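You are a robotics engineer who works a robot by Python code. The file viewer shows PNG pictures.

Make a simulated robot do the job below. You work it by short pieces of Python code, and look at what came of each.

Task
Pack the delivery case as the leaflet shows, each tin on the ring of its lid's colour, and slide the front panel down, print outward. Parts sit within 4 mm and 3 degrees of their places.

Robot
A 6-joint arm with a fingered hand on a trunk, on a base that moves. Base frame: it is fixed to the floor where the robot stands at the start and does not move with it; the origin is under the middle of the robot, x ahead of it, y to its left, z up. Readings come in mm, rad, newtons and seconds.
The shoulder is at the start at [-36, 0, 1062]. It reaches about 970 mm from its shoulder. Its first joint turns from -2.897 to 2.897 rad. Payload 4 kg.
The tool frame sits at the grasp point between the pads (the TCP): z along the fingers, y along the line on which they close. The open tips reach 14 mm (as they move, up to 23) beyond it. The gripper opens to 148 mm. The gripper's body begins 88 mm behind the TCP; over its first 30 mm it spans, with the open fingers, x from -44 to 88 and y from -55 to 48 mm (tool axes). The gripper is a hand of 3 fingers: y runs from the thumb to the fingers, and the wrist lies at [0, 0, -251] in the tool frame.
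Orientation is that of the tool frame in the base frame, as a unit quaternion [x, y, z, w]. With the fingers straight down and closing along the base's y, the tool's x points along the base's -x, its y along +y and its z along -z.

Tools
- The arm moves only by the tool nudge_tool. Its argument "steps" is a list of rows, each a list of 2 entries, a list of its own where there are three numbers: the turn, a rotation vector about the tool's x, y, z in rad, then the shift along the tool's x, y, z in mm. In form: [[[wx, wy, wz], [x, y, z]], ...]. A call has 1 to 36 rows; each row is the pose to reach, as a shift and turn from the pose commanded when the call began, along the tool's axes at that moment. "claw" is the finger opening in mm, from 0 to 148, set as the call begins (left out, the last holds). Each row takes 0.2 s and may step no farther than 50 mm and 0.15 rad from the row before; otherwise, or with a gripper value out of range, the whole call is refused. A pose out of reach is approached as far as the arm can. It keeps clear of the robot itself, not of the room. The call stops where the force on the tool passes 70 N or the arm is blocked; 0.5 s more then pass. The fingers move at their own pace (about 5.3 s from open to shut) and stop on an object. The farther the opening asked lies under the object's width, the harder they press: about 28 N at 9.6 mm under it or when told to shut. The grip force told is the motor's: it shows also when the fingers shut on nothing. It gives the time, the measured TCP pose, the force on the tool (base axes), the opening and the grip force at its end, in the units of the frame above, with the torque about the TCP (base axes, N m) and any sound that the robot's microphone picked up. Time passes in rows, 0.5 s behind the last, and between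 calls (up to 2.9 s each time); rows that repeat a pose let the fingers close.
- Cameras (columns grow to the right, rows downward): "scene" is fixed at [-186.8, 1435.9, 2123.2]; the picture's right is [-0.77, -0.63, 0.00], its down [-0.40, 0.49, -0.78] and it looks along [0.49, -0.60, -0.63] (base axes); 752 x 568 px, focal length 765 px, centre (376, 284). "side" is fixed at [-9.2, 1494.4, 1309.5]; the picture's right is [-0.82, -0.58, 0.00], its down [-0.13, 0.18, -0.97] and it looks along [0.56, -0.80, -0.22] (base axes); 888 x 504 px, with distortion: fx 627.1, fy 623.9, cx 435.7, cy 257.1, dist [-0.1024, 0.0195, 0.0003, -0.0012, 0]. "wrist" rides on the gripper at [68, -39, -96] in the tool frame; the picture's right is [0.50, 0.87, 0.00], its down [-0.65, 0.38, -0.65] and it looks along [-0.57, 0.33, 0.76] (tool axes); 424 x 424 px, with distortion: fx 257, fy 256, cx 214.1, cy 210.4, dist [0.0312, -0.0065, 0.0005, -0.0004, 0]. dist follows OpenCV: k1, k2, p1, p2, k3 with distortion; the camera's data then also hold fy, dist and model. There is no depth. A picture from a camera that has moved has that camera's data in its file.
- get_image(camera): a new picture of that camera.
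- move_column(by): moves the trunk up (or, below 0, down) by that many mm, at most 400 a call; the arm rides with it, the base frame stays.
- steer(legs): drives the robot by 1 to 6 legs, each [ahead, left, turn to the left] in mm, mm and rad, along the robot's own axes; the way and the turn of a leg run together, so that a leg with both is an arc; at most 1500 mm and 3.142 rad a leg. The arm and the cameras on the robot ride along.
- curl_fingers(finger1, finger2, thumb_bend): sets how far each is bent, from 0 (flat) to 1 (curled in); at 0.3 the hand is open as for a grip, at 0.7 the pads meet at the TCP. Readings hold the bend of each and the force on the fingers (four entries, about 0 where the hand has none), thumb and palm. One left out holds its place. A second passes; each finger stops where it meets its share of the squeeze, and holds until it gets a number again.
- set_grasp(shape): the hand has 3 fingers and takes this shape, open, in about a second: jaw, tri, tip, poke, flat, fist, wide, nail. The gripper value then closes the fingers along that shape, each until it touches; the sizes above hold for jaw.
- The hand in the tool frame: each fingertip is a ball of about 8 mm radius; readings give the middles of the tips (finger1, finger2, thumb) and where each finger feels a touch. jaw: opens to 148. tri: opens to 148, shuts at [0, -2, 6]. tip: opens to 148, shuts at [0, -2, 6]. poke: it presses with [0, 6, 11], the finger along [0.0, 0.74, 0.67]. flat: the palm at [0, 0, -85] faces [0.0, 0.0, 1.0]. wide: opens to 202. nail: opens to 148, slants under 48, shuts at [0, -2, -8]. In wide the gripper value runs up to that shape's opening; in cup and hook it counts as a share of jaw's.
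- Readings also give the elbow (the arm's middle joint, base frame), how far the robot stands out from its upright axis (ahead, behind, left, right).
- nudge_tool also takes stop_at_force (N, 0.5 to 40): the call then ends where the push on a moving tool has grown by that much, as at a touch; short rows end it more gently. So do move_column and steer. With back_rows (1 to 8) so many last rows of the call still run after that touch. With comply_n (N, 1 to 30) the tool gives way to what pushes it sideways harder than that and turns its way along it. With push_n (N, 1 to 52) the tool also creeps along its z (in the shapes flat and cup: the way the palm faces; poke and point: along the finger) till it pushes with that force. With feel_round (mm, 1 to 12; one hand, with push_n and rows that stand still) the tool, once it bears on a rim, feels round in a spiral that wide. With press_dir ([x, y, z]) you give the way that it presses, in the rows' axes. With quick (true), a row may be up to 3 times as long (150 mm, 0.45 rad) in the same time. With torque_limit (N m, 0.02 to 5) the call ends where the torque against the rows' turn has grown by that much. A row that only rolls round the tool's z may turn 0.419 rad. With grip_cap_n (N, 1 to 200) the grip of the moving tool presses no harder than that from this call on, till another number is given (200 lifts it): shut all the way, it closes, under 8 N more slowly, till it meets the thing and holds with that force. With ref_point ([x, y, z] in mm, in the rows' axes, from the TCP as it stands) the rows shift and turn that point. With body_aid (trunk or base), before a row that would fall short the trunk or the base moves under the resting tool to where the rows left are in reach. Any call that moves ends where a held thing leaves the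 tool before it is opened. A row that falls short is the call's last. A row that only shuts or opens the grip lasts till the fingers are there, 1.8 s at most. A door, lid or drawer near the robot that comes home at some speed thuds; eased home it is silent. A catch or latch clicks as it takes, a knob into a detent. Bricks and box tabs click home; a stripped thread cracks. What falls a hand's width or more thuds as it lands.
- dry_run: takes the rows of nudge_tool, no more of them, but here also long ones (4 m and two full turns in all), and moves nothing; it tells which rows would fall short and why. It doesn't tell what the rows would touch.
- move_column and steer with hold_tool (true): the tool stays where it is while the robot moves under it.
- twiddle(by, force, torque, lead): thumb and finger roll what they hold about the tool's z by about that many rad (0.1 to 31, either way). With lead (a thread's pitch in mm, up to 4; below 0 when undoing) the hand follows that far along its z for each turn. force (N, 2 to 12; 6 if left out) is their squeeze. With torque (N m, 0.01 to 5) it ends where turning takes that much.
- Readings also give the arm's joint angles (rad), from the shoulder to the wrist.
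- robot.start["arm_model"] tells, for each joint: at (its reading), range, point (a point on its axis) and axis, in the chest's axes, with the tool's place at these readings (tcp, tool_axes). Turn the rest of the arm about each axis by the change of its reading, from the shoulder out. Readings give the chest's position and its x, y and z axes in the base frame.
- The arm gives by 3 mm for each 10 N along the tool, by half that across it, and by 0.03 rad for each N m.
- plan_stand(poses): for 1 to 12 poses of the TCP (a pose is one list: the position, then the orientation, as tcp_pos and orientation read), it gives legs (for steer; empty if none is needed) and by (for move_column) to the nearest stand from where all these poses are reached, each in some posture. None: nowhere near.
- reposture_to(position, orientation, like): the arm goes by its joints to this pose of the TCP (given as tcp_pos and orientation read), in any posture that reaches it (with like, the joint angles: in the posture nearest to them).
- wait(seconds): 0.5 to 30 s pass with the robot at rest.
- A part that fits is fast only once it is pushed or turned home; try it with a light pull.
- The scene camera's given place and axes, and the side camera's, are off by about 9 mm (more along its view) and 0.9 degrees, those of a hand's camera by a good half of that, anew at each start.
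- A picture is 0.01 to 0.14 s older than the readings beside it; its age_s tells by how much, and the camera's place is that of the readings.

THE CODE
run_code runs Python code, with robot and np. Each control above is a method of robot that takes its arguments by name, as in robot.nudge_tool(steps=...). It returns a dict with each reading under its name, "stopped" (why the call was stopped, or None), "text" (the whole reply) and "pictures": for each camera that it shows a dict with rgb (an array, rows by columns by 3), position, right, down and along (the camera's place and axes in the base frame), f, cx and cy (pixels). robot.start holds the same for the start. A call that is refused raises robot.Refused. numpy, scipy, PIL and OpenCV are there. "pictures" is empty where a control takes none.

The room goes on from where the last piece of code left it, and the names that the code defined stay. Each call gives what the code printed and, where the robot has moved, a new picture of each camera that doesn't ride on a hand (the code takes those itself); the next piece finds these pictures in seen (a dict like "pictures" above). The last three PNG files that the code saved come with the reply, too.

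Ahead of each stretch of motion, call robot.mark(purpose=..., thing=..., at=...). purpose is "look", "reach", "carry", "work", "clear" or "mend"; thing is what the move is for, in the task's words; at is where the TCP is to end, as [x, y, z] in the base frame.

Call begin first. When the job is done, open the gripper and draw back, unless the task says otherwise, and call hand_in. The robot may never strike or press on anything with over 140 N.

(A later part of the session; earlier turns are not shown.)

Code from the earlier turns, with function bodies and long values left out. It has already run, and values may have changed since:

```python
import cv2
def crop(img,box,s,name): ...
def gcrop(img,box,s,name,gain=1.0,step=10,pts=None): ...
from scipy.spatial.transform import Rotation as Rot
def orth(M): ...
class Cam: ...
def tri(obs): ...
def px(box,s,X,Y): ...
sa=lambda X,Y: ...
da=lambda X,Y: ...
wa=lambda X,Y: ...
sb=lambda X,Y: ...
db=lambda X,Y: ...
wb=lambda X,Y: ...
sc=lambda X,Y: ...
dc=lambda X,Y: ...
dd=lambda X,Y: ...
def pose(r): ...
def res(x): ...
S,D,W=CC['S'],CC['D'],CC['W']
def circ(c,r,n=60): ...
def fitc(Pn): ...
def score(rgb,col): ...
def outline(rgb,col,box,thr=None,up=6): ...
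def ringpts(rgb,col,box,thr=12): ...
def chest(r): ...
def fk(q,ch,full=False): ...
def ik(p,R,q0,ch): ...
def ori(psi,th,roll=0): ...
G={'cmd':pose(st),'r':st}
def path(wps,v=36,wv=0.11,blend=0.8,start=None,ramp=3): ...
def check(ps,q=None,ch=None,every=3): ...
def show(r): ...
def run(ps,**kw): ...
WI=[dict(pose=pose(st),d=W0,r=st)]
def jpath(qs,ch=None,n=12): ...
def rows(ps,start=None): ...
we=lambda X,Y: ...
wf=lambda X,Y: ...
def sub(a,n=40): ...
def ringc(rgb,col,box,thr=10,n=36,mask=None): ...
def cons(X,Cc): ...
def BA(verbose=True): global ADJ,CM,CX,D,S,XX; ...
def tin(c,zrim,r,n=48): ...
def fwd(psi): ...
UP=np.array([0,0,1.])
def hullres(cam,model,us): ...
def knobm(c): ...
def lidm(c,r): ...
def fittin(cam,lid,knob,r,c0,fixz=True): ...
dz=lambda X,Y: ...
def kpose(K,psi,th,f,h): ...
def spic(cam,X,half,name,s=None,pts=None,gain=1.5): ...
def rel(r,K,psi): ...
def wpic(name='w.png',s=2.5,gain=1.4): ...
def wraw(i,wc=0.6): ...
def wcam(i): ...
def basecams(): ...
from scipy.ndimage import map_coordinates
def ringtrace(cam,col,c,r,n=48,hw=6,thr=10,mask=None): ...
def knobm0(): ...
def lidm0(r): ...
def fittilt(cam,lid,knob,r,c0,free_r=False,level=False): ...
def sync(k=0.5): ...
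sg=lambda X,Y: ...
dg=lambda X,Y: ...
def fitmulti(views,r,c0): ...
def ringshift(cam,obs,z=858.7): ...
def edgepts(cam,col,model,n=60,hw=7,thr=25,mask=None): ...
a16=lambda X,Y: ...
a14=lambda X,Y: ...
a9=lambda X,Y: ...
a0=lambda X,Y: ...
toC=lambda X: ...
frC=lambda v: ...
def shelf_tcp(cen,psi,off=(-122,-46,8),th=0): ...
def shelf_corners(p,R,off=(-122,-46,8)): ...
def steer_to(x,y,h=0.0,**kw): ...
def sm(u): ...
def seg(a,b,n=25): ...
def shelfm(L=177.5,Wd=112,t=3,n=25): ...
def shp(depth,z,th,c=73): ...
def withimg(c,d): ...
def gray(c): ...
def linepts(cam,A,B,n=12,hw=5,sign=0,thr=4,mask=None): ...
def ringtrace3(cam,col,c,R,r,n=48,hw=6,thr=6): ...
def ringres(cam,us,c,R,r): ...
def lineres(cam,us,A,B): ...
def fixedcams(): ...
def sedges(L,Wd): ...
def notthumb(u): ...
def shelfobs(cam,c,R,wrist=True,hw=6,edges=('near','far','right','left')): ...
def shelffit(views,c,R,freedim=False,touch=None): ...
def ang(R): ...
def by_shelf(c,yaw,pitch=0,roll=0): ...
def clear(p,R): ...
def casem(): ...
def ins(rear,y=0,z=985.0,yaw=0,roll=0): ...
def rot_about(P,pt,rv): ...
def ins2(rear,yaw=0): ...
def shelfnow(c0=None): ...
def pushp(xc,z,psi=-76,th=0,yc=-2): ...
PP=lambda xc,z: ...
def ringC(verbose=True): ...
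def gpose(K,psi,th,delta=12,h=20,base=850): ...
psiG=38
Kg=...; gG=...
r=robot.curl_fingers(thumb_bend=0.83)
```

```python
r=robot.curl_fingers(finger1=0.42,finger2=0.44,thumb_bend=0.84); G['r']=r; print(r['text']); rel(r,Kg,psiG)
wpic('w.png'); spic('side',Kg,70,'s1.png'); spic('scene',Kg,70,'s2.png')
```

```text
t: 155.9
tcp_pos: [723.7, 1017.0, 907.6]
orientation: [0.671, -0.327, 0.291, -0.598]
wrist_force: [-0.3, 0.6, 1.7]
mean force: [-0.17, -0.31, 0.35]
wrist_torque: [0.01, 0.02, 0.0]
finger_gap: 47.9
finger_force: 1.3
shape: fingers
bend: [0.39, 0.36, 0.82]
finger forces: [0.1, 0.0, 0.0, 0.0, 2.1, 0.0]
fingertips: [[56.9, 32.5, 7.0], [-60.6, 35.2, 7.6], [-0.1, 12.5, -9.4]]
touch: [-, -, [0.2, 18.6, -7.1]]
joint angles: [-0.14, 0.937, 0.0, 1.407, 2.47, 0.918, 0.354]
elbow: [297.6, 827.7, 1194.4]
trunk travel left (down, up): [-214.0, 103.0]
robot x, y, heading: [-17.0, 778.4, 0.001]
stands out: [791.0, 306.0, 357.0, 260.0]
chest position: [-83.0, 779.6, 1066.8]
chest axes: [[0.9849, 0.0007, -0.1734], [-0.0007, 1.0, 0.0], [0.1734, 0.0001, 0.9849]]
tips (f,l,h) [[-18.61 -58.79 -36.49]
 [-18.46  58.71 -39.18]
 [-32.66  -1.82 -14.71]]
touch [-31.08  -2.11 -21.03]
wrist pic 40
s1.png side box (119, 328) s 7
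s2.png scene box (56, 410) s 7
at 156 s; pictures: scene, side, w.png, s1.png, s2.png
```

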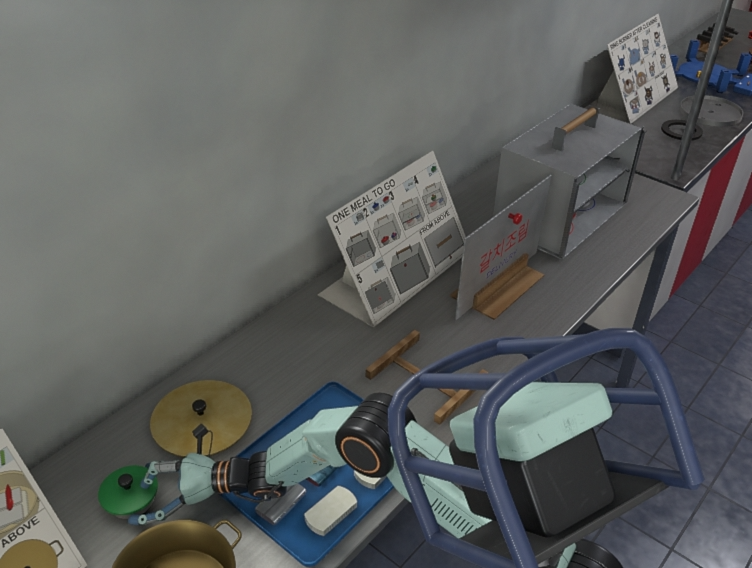

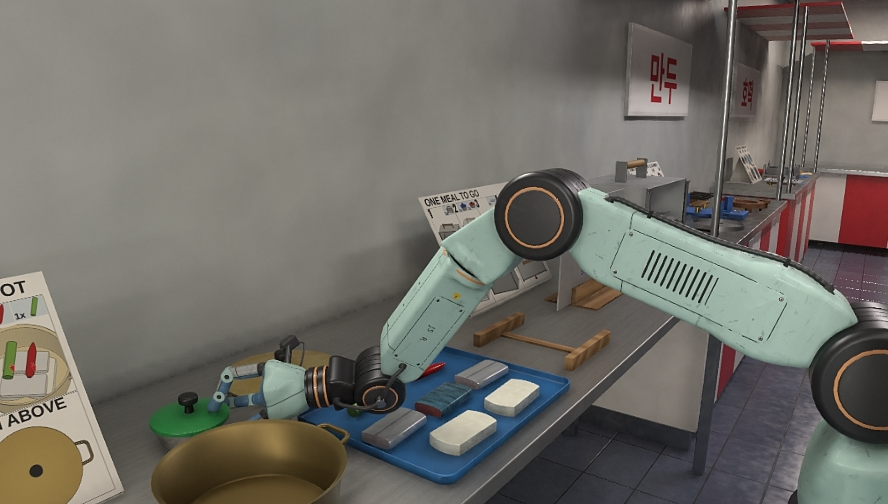

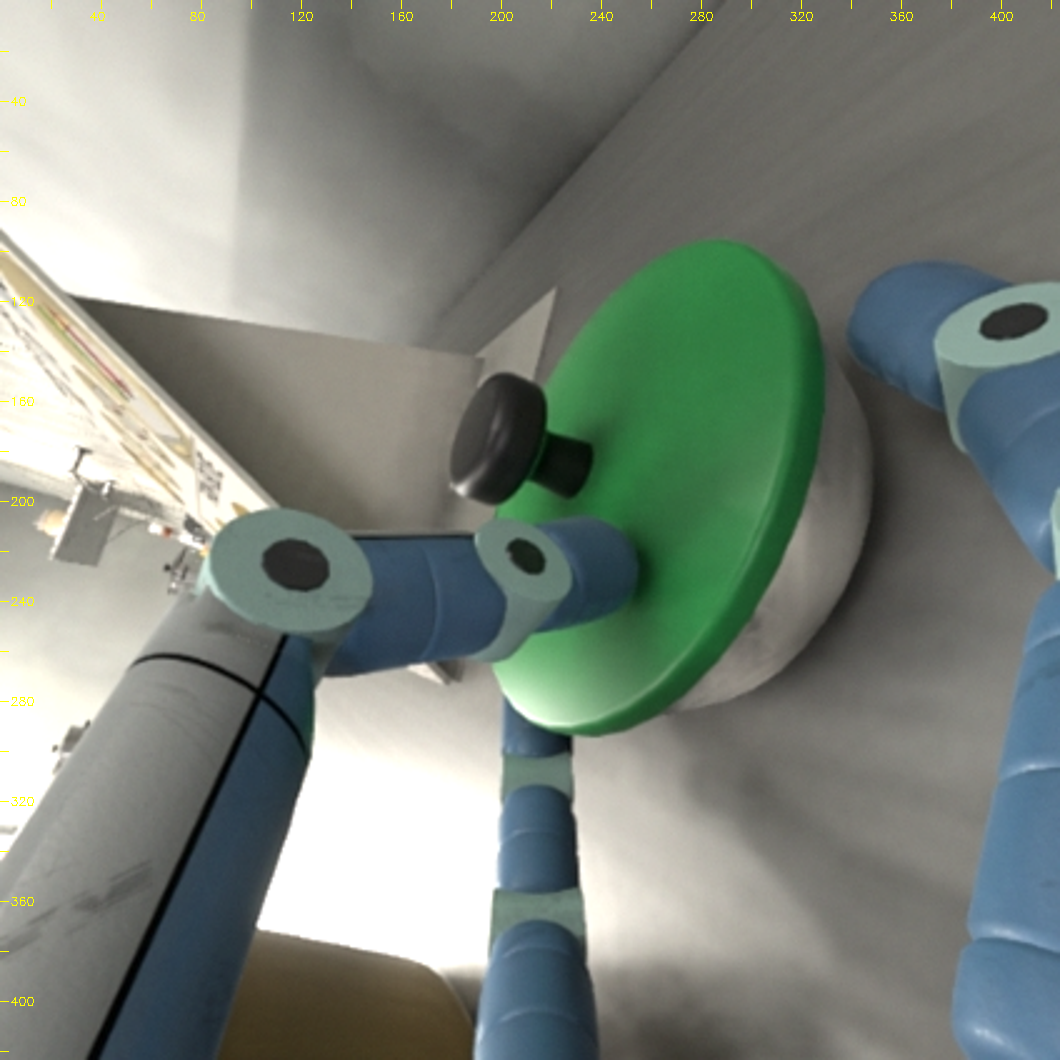

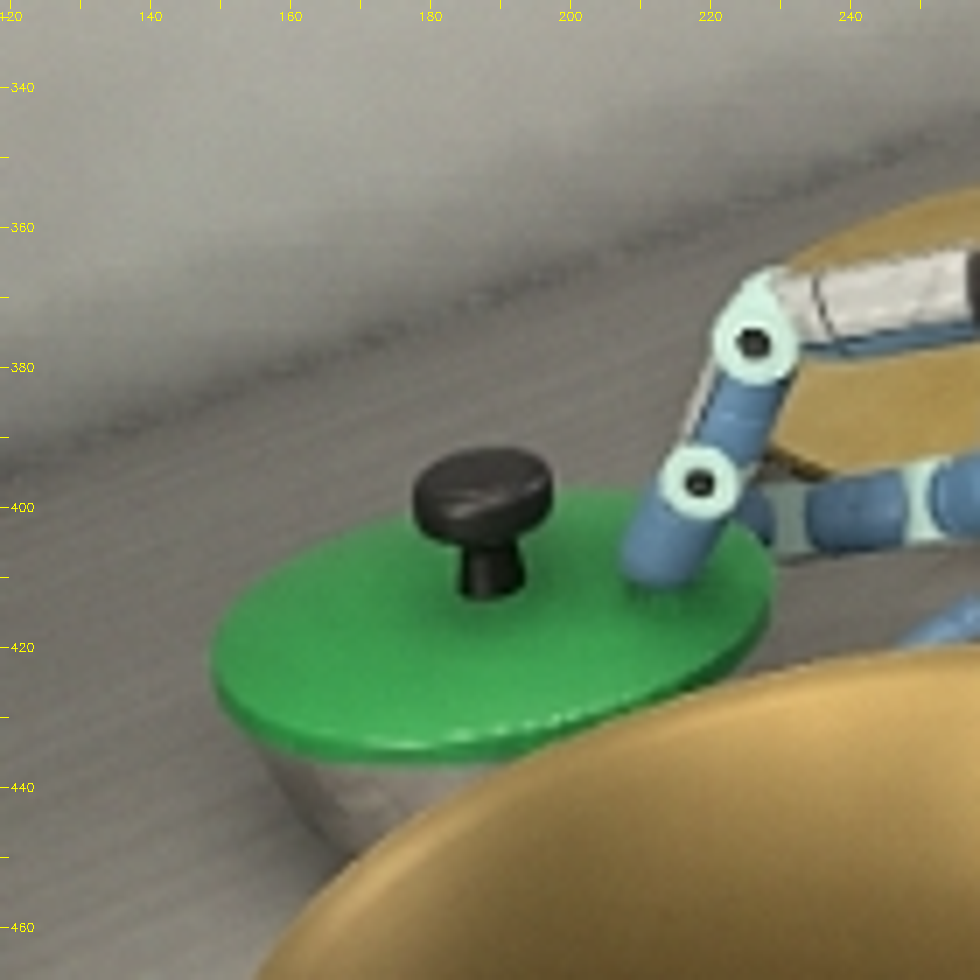

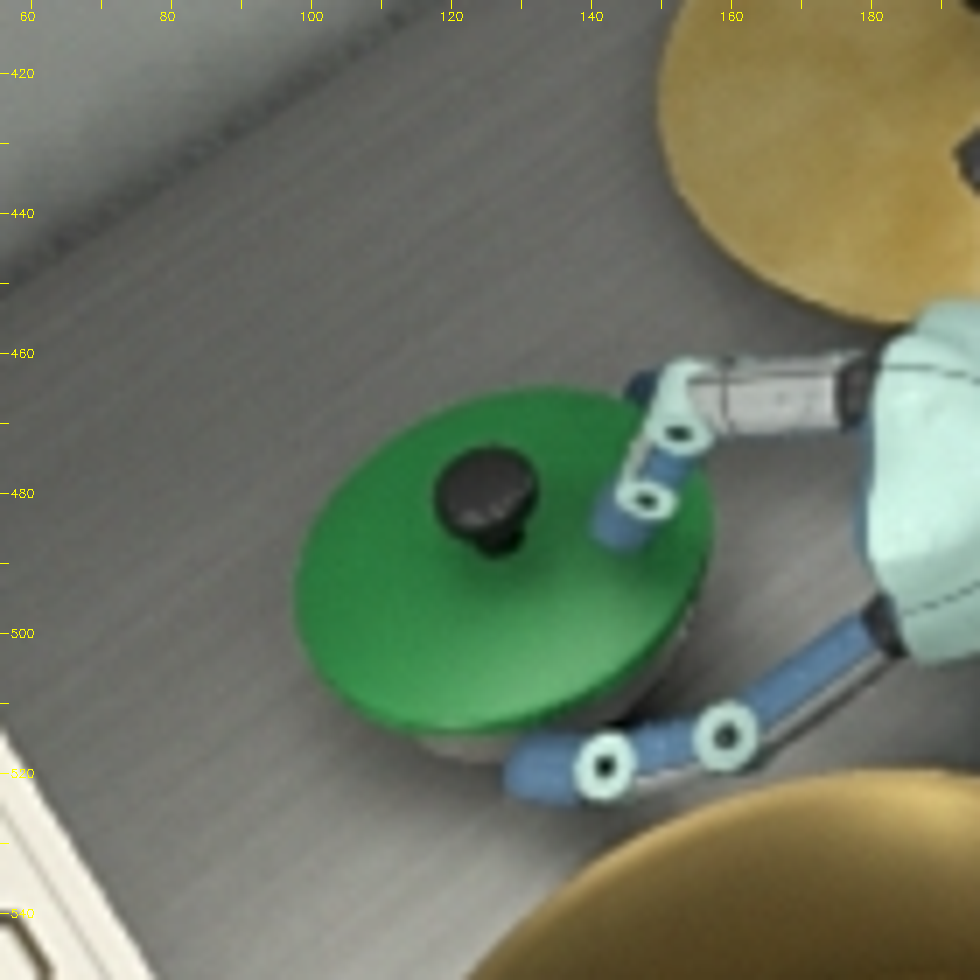

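```python
r=run([G['cmd']]*4,grip_cap_n=10); rel(r,Kg,psiG)
wpic('w.png'); spic('side',Kg,70,'s1.png'); spic('scene',Kg,70,'s2.png')
```

```text
t 157.2 stop None | tcp [ 723.3 1017.7  906.5] err [ 1.11 -0.54  1.25] [ 0.13 -0.22  0.07]
  F [0.6, 0.9, 0.5] T [0.02, -0.02, 0.03] gap 43.3 grip 3.7 ff [1.2, 2.0, 0.0, 0.0, 2.7, 0.0] bend [0.41, 0.39, 0.81]
  tips [[53.0, 30.0, 6.3], [-55.3, 33.1, 7.2], [0.2, 11.2, -9.8]] q [-0.14, 0.939, 0.0, 1.407, 2.47, 0.916, 0.354] base [-17.0, 778.4, 0.001]
   {'mean force': [-0.13, 0.16, 1.92], 'touch': [[47.1, 26.2, 6.6], [-50.5, 29.3, 9.3], [-1.3, 16.4, -4.3]], "joints allow a turn about the tool's z of": [2.618, -3.316]}
tips (f,l,h) [[-18.98 -54.13 -34.97]
 [-18.58  54.17 -38.23]
 [-32.82  -1.33 -14.44]]
touch [-18.24 -48.23 -31.23]
touch [-16.04  49.38 -34.7 ]
touch [-27.97   0.17 -20.25]
wrist pic 41
s1.png side box (119, 328) s 7
s2.png scene box (56, 410) s 7
at 157 s; pictures: scene, side, w.png, s1.png, s2.png
```

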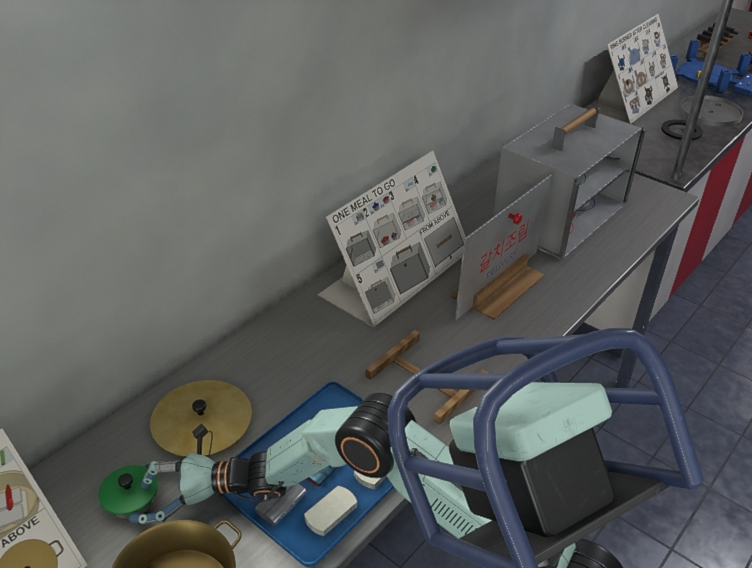

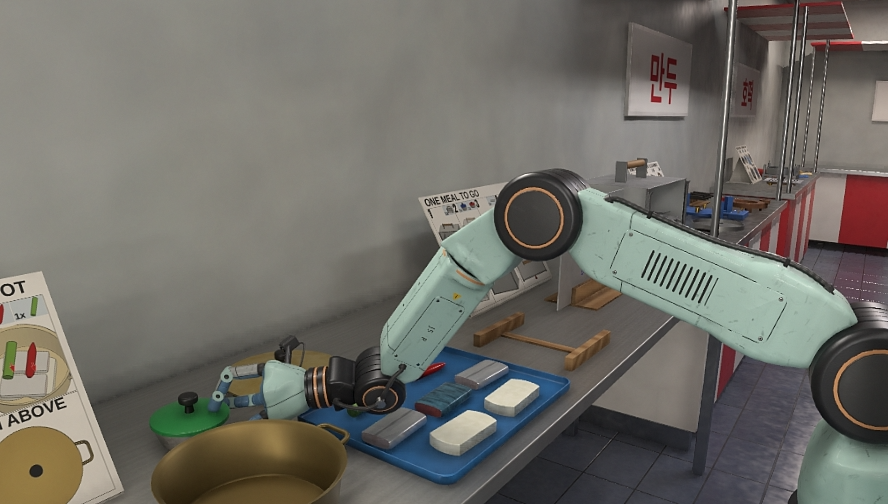

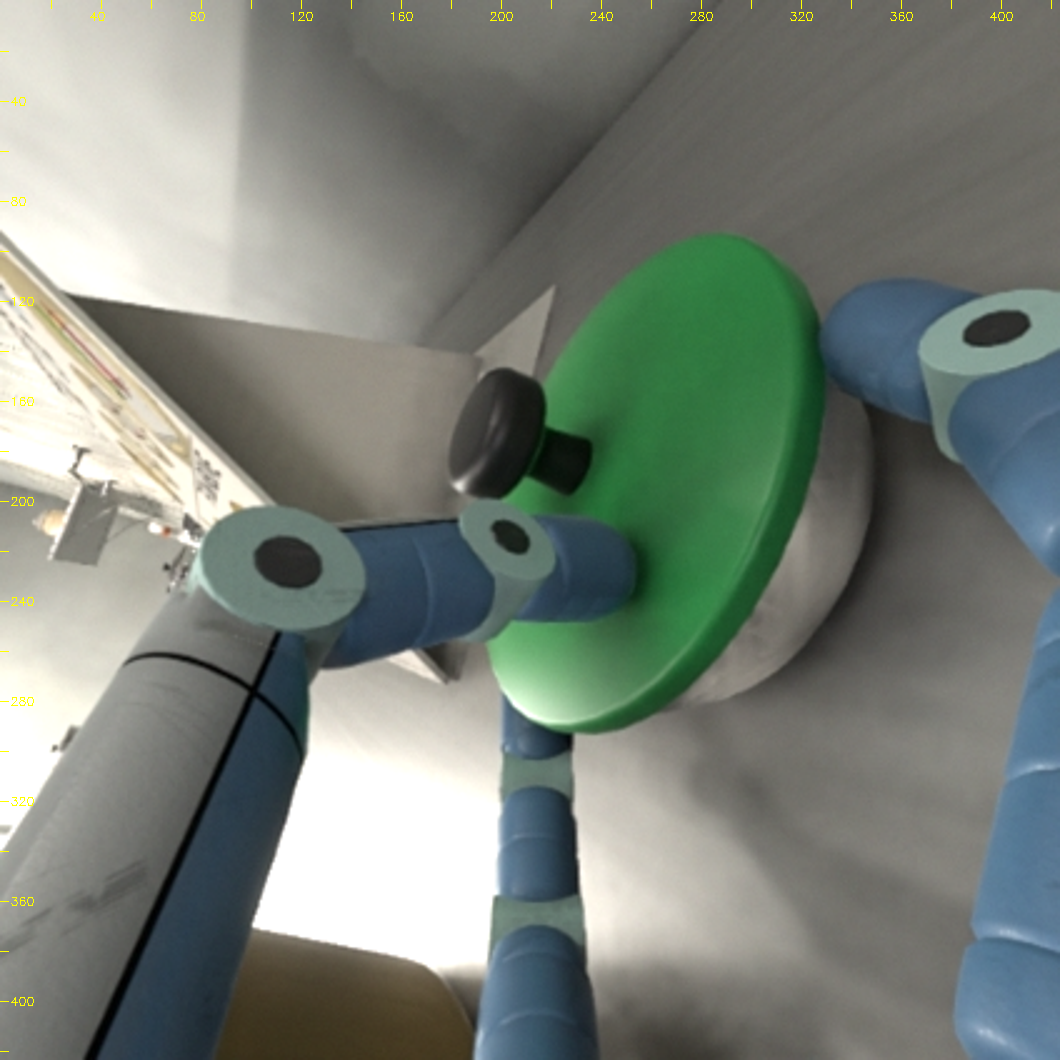

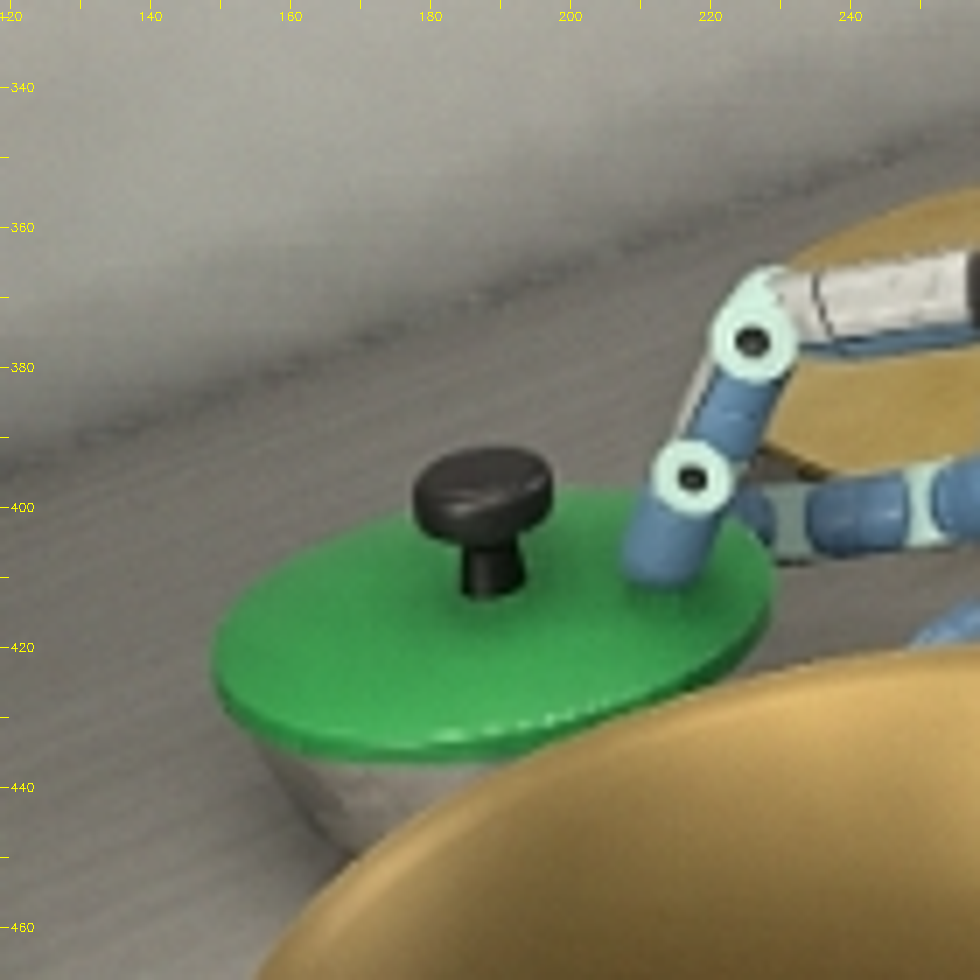

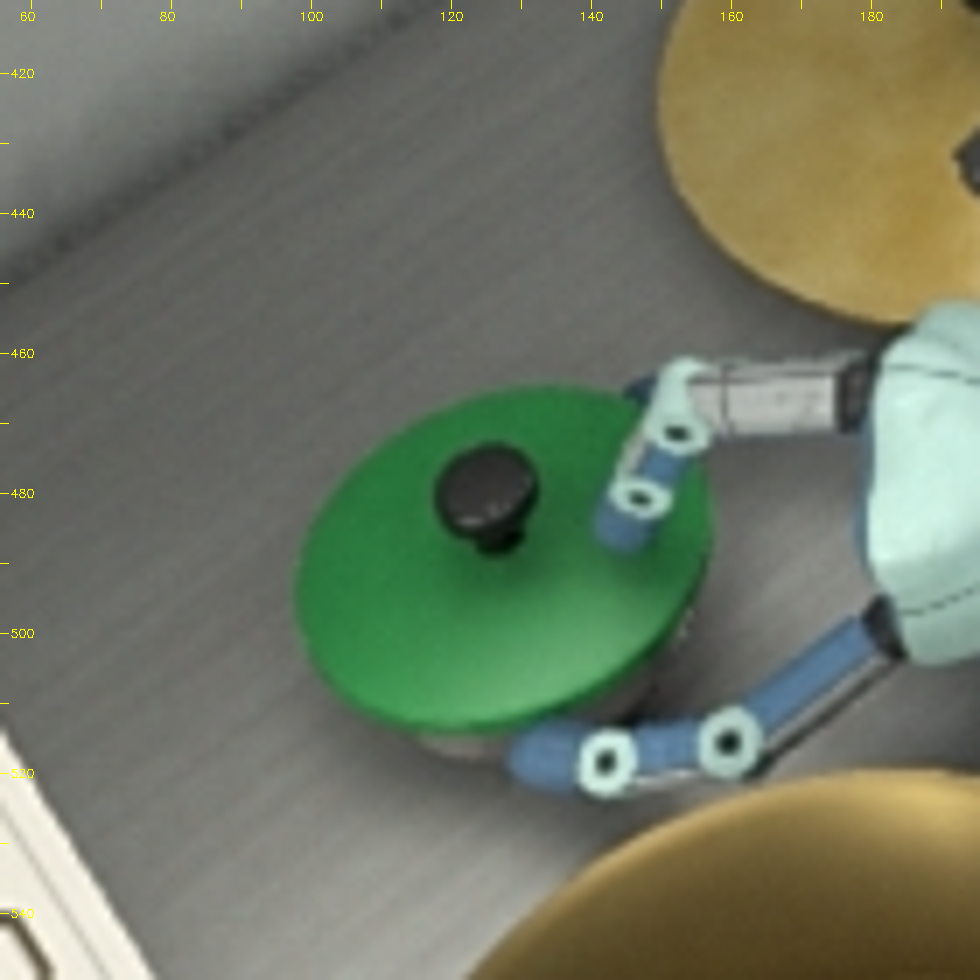

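```python
robot.mark(purpose='carry',thing='green tin',at=[float(v) for v in frC([-137,0,1041])])
p,R=G['cmd']
r=run(path([(p+[0,0,16],R)],v=4)); rel(r,Kg+[0,0,16],psiG)
wpic('w.png'); spic('side',Kg,70,'s1.png'); spic('scene',Kg,70,'s2.png')
```

```text
t 159.1 stop None | tcp [ 722.3 1019.1  922.5] err [0.11 0.86 1.25] [ 0.13 -0.22  0.07]
  F [0.7, 1.2, -0.9] T [0.01, 0.05, 0.04] gap 43.0 grip 3.1 ff [2.3, 2.2, 0.1, 0.0, 1.3, 0.0] bend [0.42, 0.39, 0.85]
  tips [[52.4, 29.4, 7.0], [-55.3, 33.1, 7.2], [0.0, 6.4, -7.8]] q [-0.143, 0.902, 0.0, 1.426, 2.466, 0.902, 0.365] base [-17.0, 778.4, 0.001]
   {'touch': [[47.7, 24.4, 7.9], [-52.0, 29.4, 9.1], [-0.4, 13.4, -7.9]], "joints allow a turn about the tool's z of": [2.618, -3.316]}
tips (f,l,h) [[-18.14 -51.81 -34.46]
 [-18.5   55.89 -38.23]
 [-30.2    0.59  -9.91]]
touch [-16.66 -47.1  -29.6 ]
touch [-16.18  52.59 -34.77]
touch [-31.12   0.99 -16.85]
wrist pic 42
s1.png side box (119, 328) s 7
s2.png scene box (56, 410) s 7
at 159 s; pictures: scene, side, w.png, s1.png, s2.png
```

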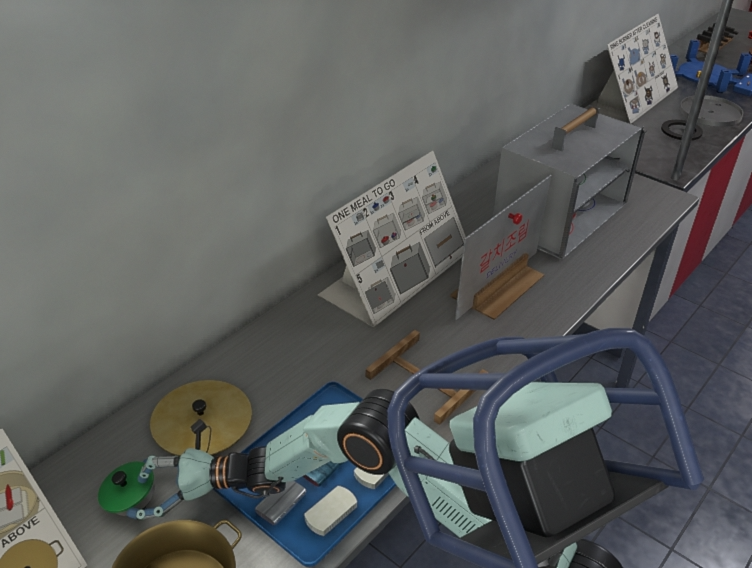

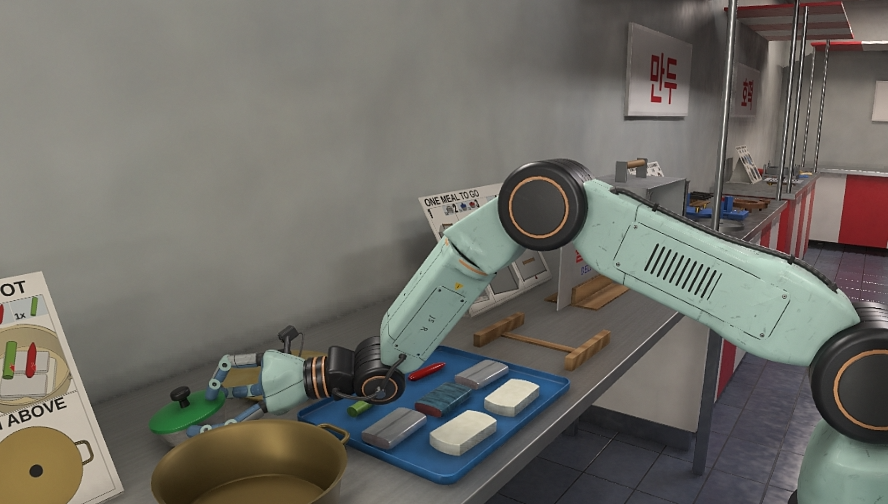

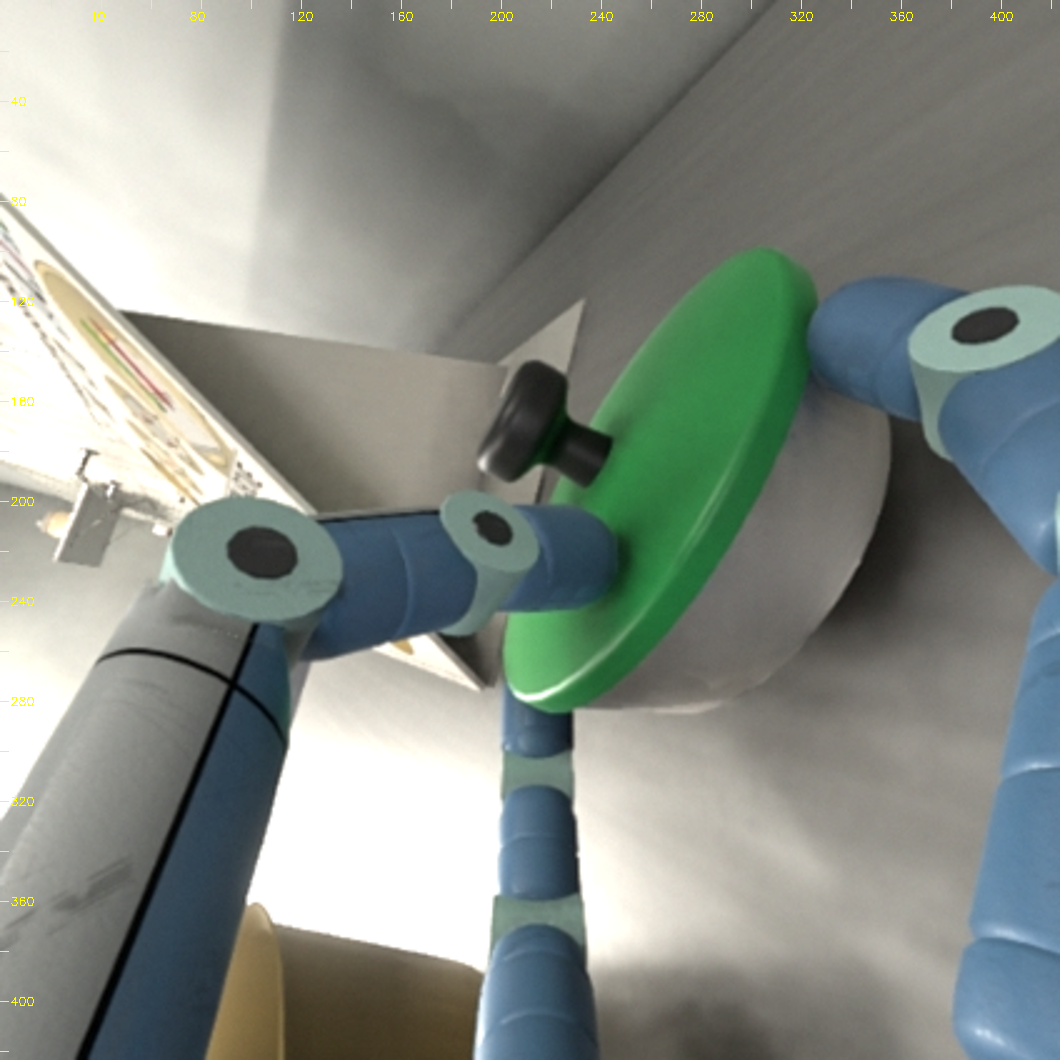

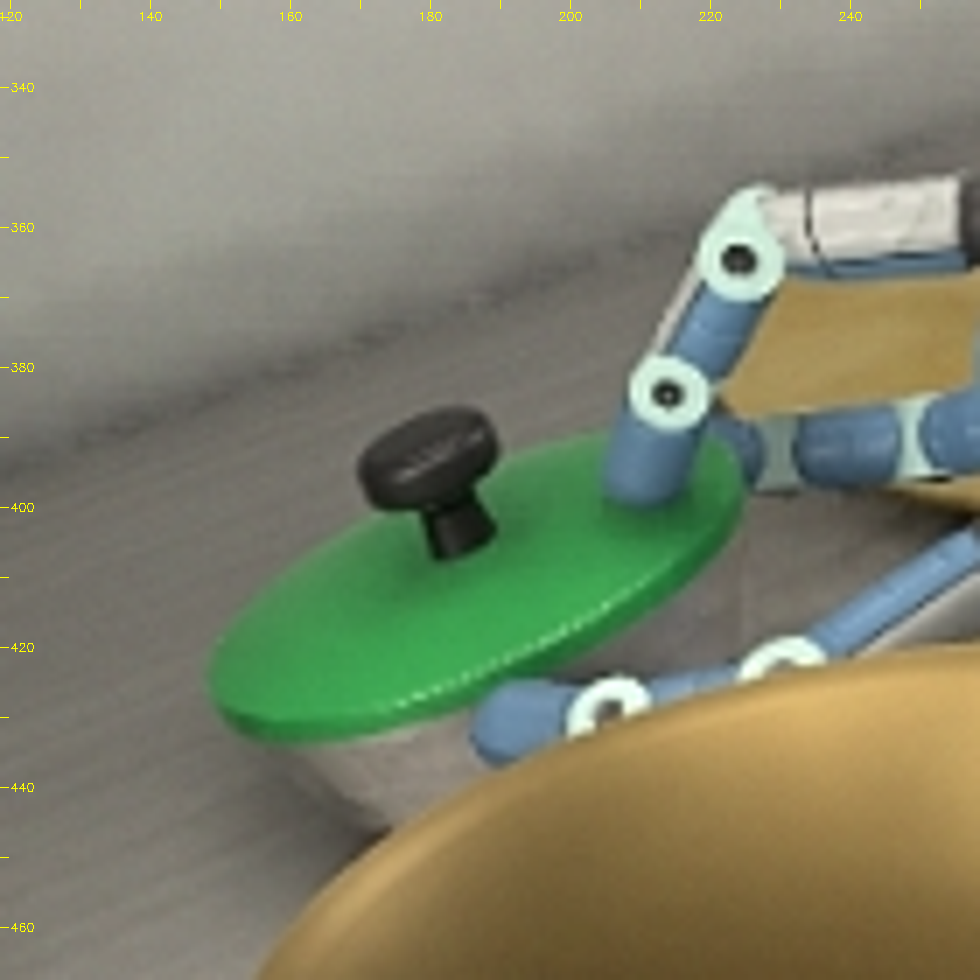

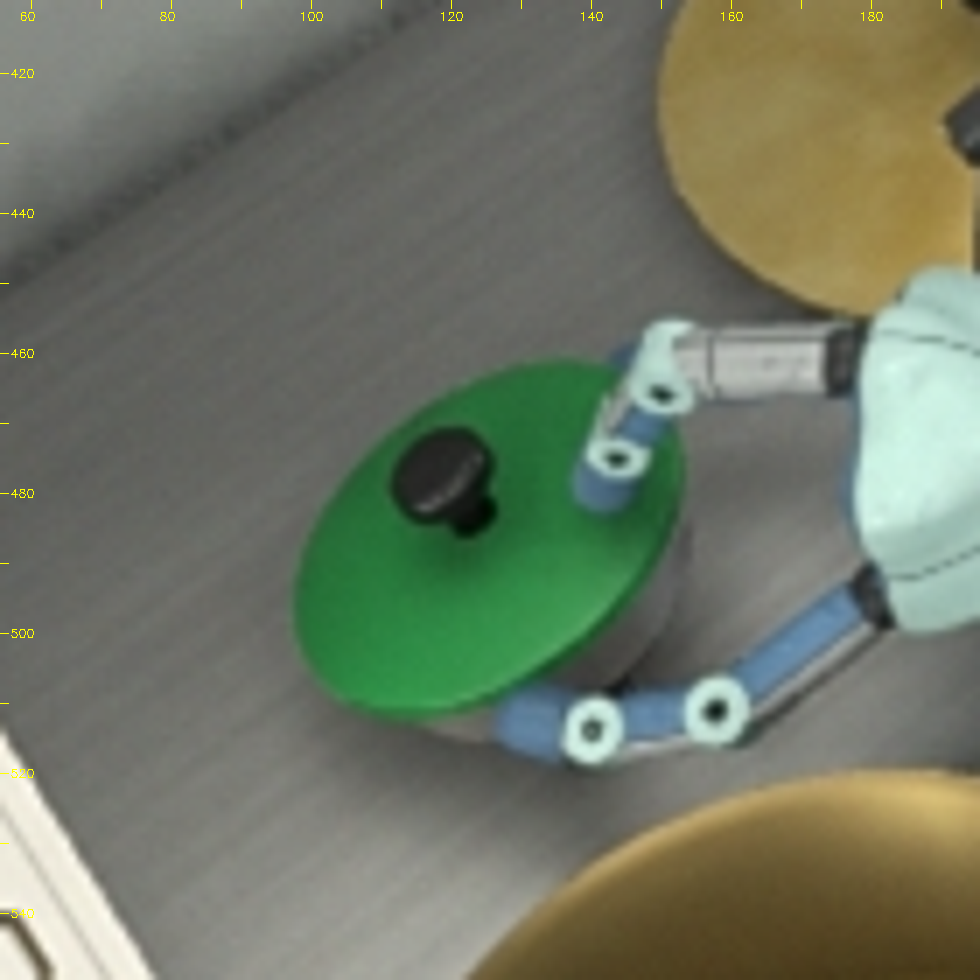

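```python
r=robot.curl_fingers(thumb_bend=0.88); G['r']=r; print(r['text']); rel(r,Kg+[0,0,16],psiG)
wpic('w.png'); spic('side',Kg,70,'s1.png'); spic('scene',Kg,70,'s2.png')
```

```text
t: 160.3
tcp_pos: [722.4, 1017.4, 922.0]
orientation: [0.672, -0.327, 0.291, -0.597]
wrist_force: [0.2, 0.1, -0.5]
mean force: [0.31, 0.02, -0.84]
wrist_torque: [0.03, -0.04, 0.03]
finger_gap: 43.7
finger_force: 0.3
shape: fingers
bend: [0.42, 0.41, 0.9]
finger forces: [0.5, 0.0, 0.0, 0.0, 0.0, 0.1]
fingertips: [[51.6, 29.5, 5.1], [-53.0, 31.1, 8.0], [0.4, 19.1, -20.6]]
touch: [[49.9, 35.8, 8.2], -, -]
joint angles: [-0.143, 0.902, 0.0, 1.424, 2.466, 0.902, 0.365]
elbow: [291.6, 824.8, 1205.1]
trunk travel left (down, up): [-214.0, 103.0]
robot x, y, heading: [-17.0, 778.4, 0.001]
stands out: [786.0, 306.0, 357.0, 260.0]
chest position: [-83.0, 779.7, 1066.8]
chest axes: [[0.9848, 0.0007, -0.1734], [-0.0007, 1.0, 0.0], [0.1734, 0.0001, 0.9848]]
tips (f,l,h) [[-21.   -52.41 -34.83]
 [-18.44  52.19 -36.83]
 [-45.37  -1.23 -21.52]]
touch [-18.67 -50.71 -41.45]
wrist pic 43
s1.png side box (119, 328) s 7
s2.png scene box (56, 410) s 7
at 160 s; pictures: scene, side, w.png, s1.png, s2.png
```

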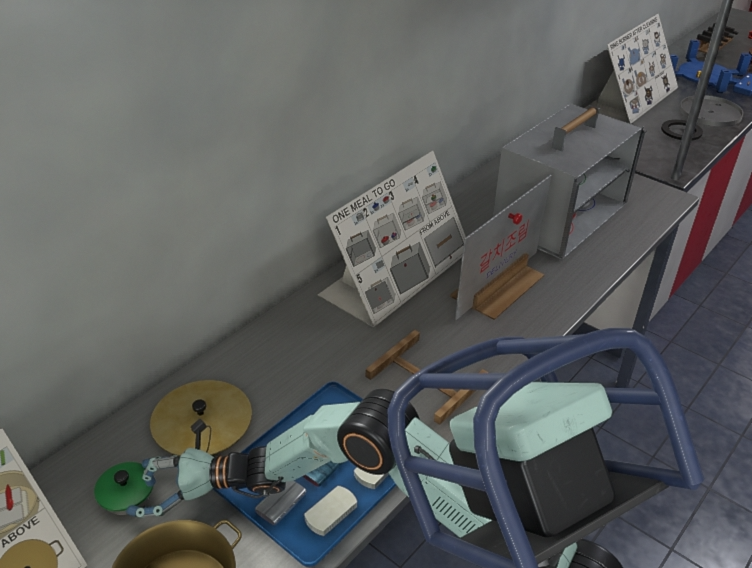

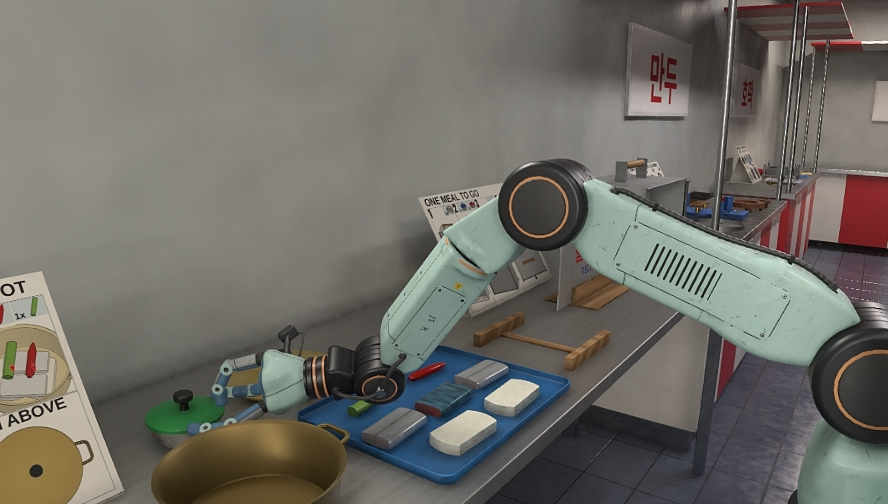

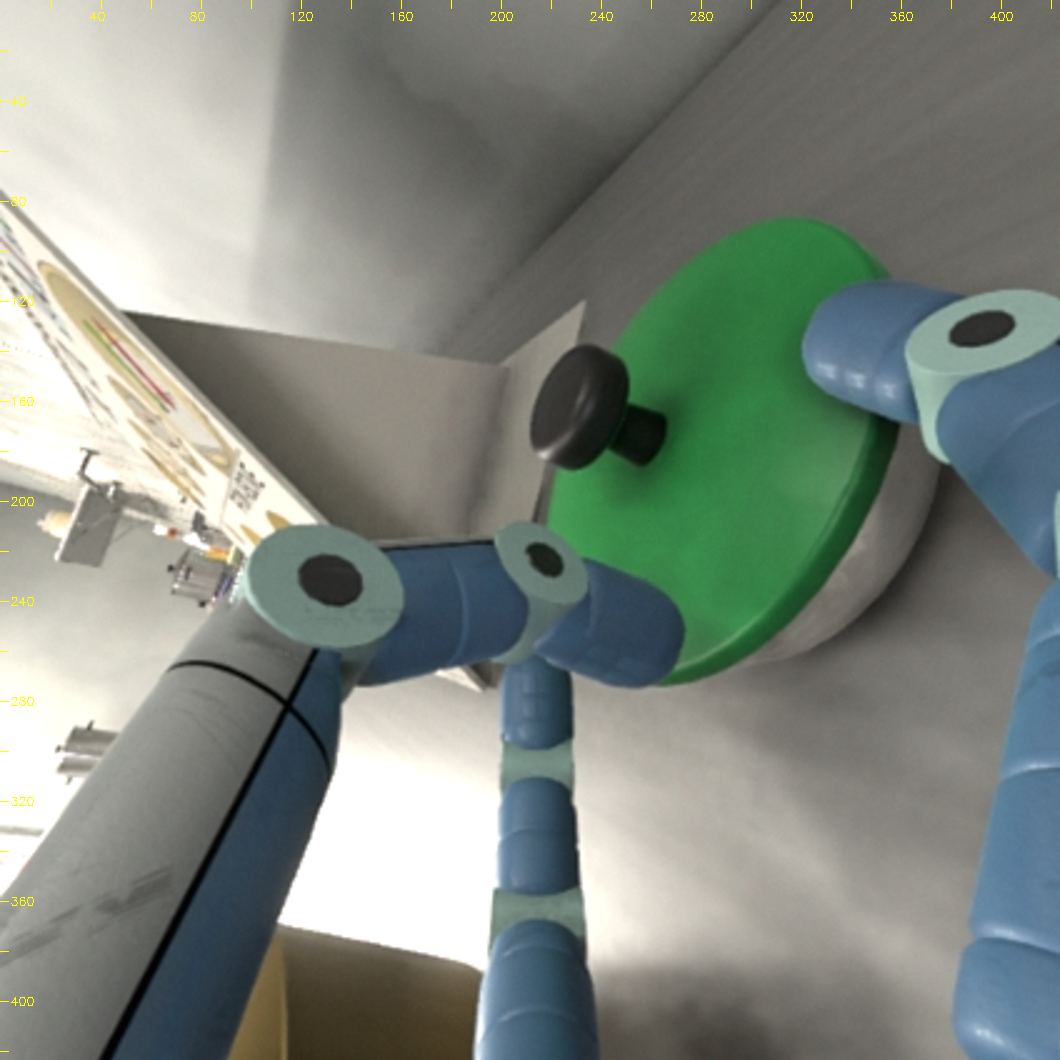

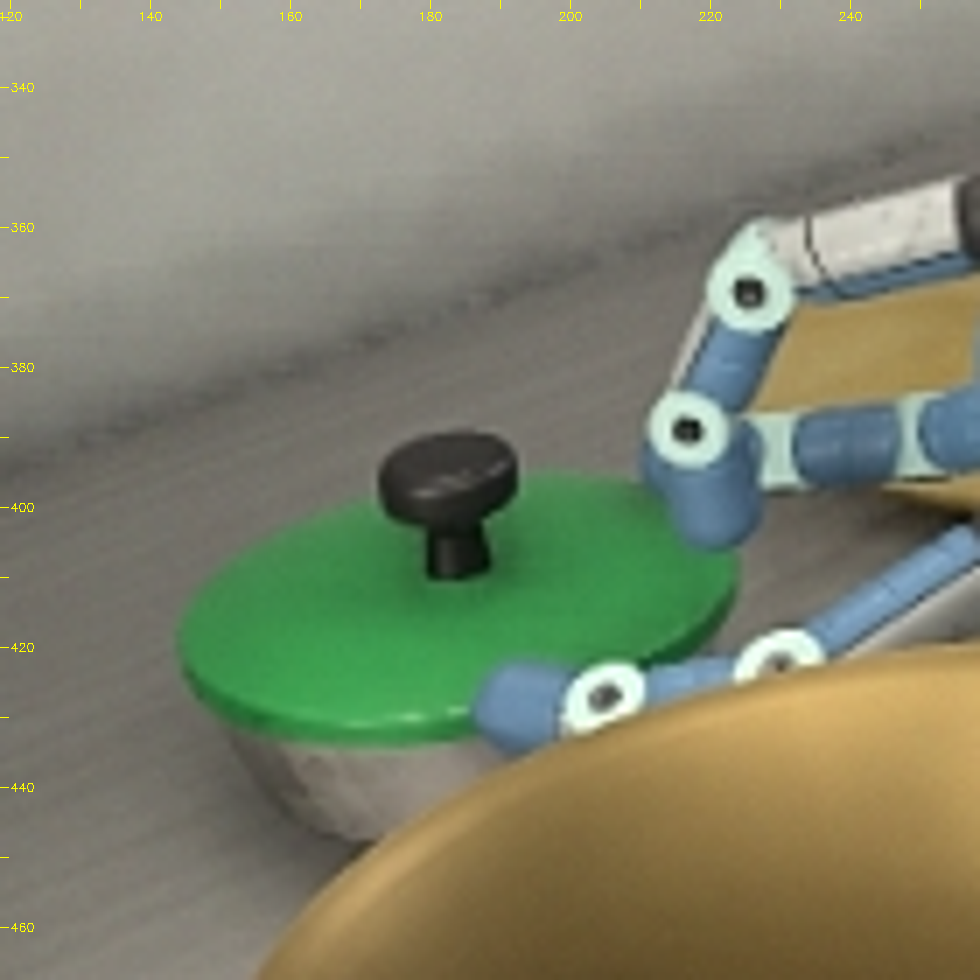

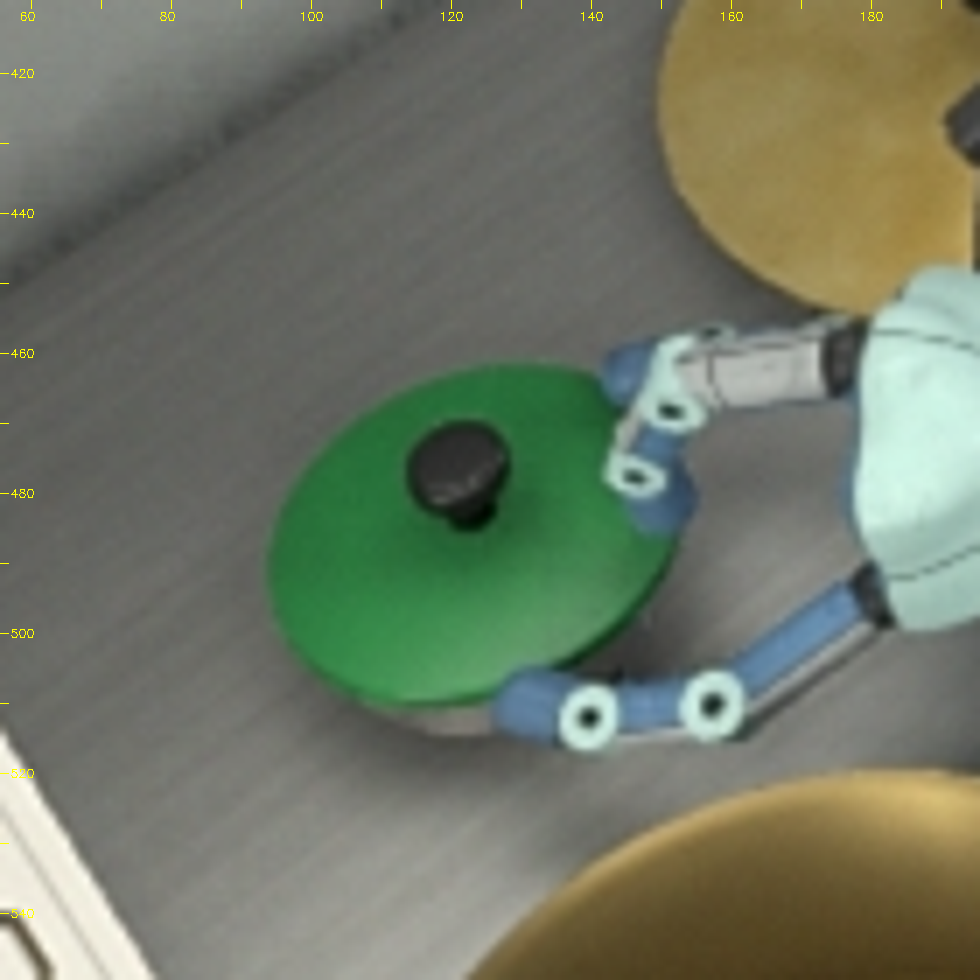

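```python
def greenfit(i,c0,level=True,draw=None,it=3):
    c=wcam(i); c0=np.array(c0,float); n=UP
    for k in range(it):
        Rn=Rot.align_vectors([n],[UP])[0].as_matrix()
        lid=edgepts(c,'g',c0+lidm0(55)@Rn.T,hw=12 if k==0 else 6)
        # knob edge from darkness
        g=c.rgb.astype(float).max(2); h=cv2.convexHull(c.proj(c0+knobm0()@Rn.T).astype(np.float32))[:,0]; cen=h.mean(0); kn=[]; hw=8 if k==0 else 4; s_=np.arange(-hw,hw+.01,.25)
        for j in range(len(h)):
            t=h[(j+1)%len(h)]-h[j-1]; d=np.array([t[1],-t[0]])/np.linalg.norm(t); d*=np.sign(d@(h[j]-cen)); q=h[j]+s_[:,None]*d
            v=map_coordinates(g,[q[:,1],q[:,0]],order=1); o=c.rgb[int(q[-1,1]+.5),int(q[-1,0]+.5)].astype(float)
            if v[-4:].mean()-v[:4].mean()<40 or o[2]>o[0]+15 and o[2]>o[1]: continue
            gr=np.clip(np.gradient(v),0,None); gr=np.clip(gr-0.4*gr.max(),0,None); kn.append(h[j]+d*(s_@gr)/gr.sum())
        kn=np.array(kn); c0,n,r_,e=fittilt(c,lid,kn,55,c0,level=level)
    if draw: gcrop(c.rgb,(120,40,424,344),3.4,draw,1.4,pts=np.r_[lid,kn])
    return c0,n,e,len(lid),len(kn)
M38=np.c_[fwd(38),fwd(128),UP]
for i,c0 in [(36,Kg),(41,Kg),(43,Kg+M38@[7,-7,0])]:
    o=greenfit(i,c0,draw='w.png'); print(i,(o[0]-Kg)@M38,o[1:])
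Kg2=o[0]
# thumb joints in picture 36 (side: box 119,328 s7 ; scene: box 56,410 s7)
for nm,a,b in [('knuckle',(752,332),(683,418)),('distal',(668,461),(603,487)),('tip',(612,512),(580,498)),('base',(965,280),(850,395))]:
    X,e=tri([(D,np.array(px((119,328),7,*a))),(S,np.array(px((56,410),7,*b)))]); p,R=WI[36]['pose']; print(nm,R.T@(X-p),e)
    c=D; ray=c.ray(np.array(px((119,328),7,*a))); o_=R.T@(c.p-p); d_=R.T@ray; x0=-8 if nm in('knuckle','distal','base') else 0; print('   side only',o_+d_*(x0-o_[0])/d_[0])
```

```text
36 [ 1.32  1.16 -0.07] (array([-0., -0.,  1.]), np.float64(1.0948898979330337), 64, 22)
41 [ 1.06  0.39 -0.23] (array([-0., -0.,  1.]), np.float64(1.2058330985282153), 62, 26)
43 [10.02 -6.57 -0.49] (array([ 0., -0.,  1.]), np.float64(0.7515928778843123), 43, 35)
knuckle [ -2.23 -36.52 -38.51] [0.39 0.52]
   side only [ -8.   -38.97 -40.04]
distal [ -5.88 -12.81 -14.75] [1.38 1.83]
   side only [ -8.   -13.26 -17.46]
tip [1.21 0.47 0.4 ] [0.35 0.46]
   side only [ 0.    0.04 -0.56]
base [ -0.71 -41.51 -83.77] [1.11 1.47]
   side only [ -8.   -44.8  -84.48]
at 160 s; pictures: w.png
```

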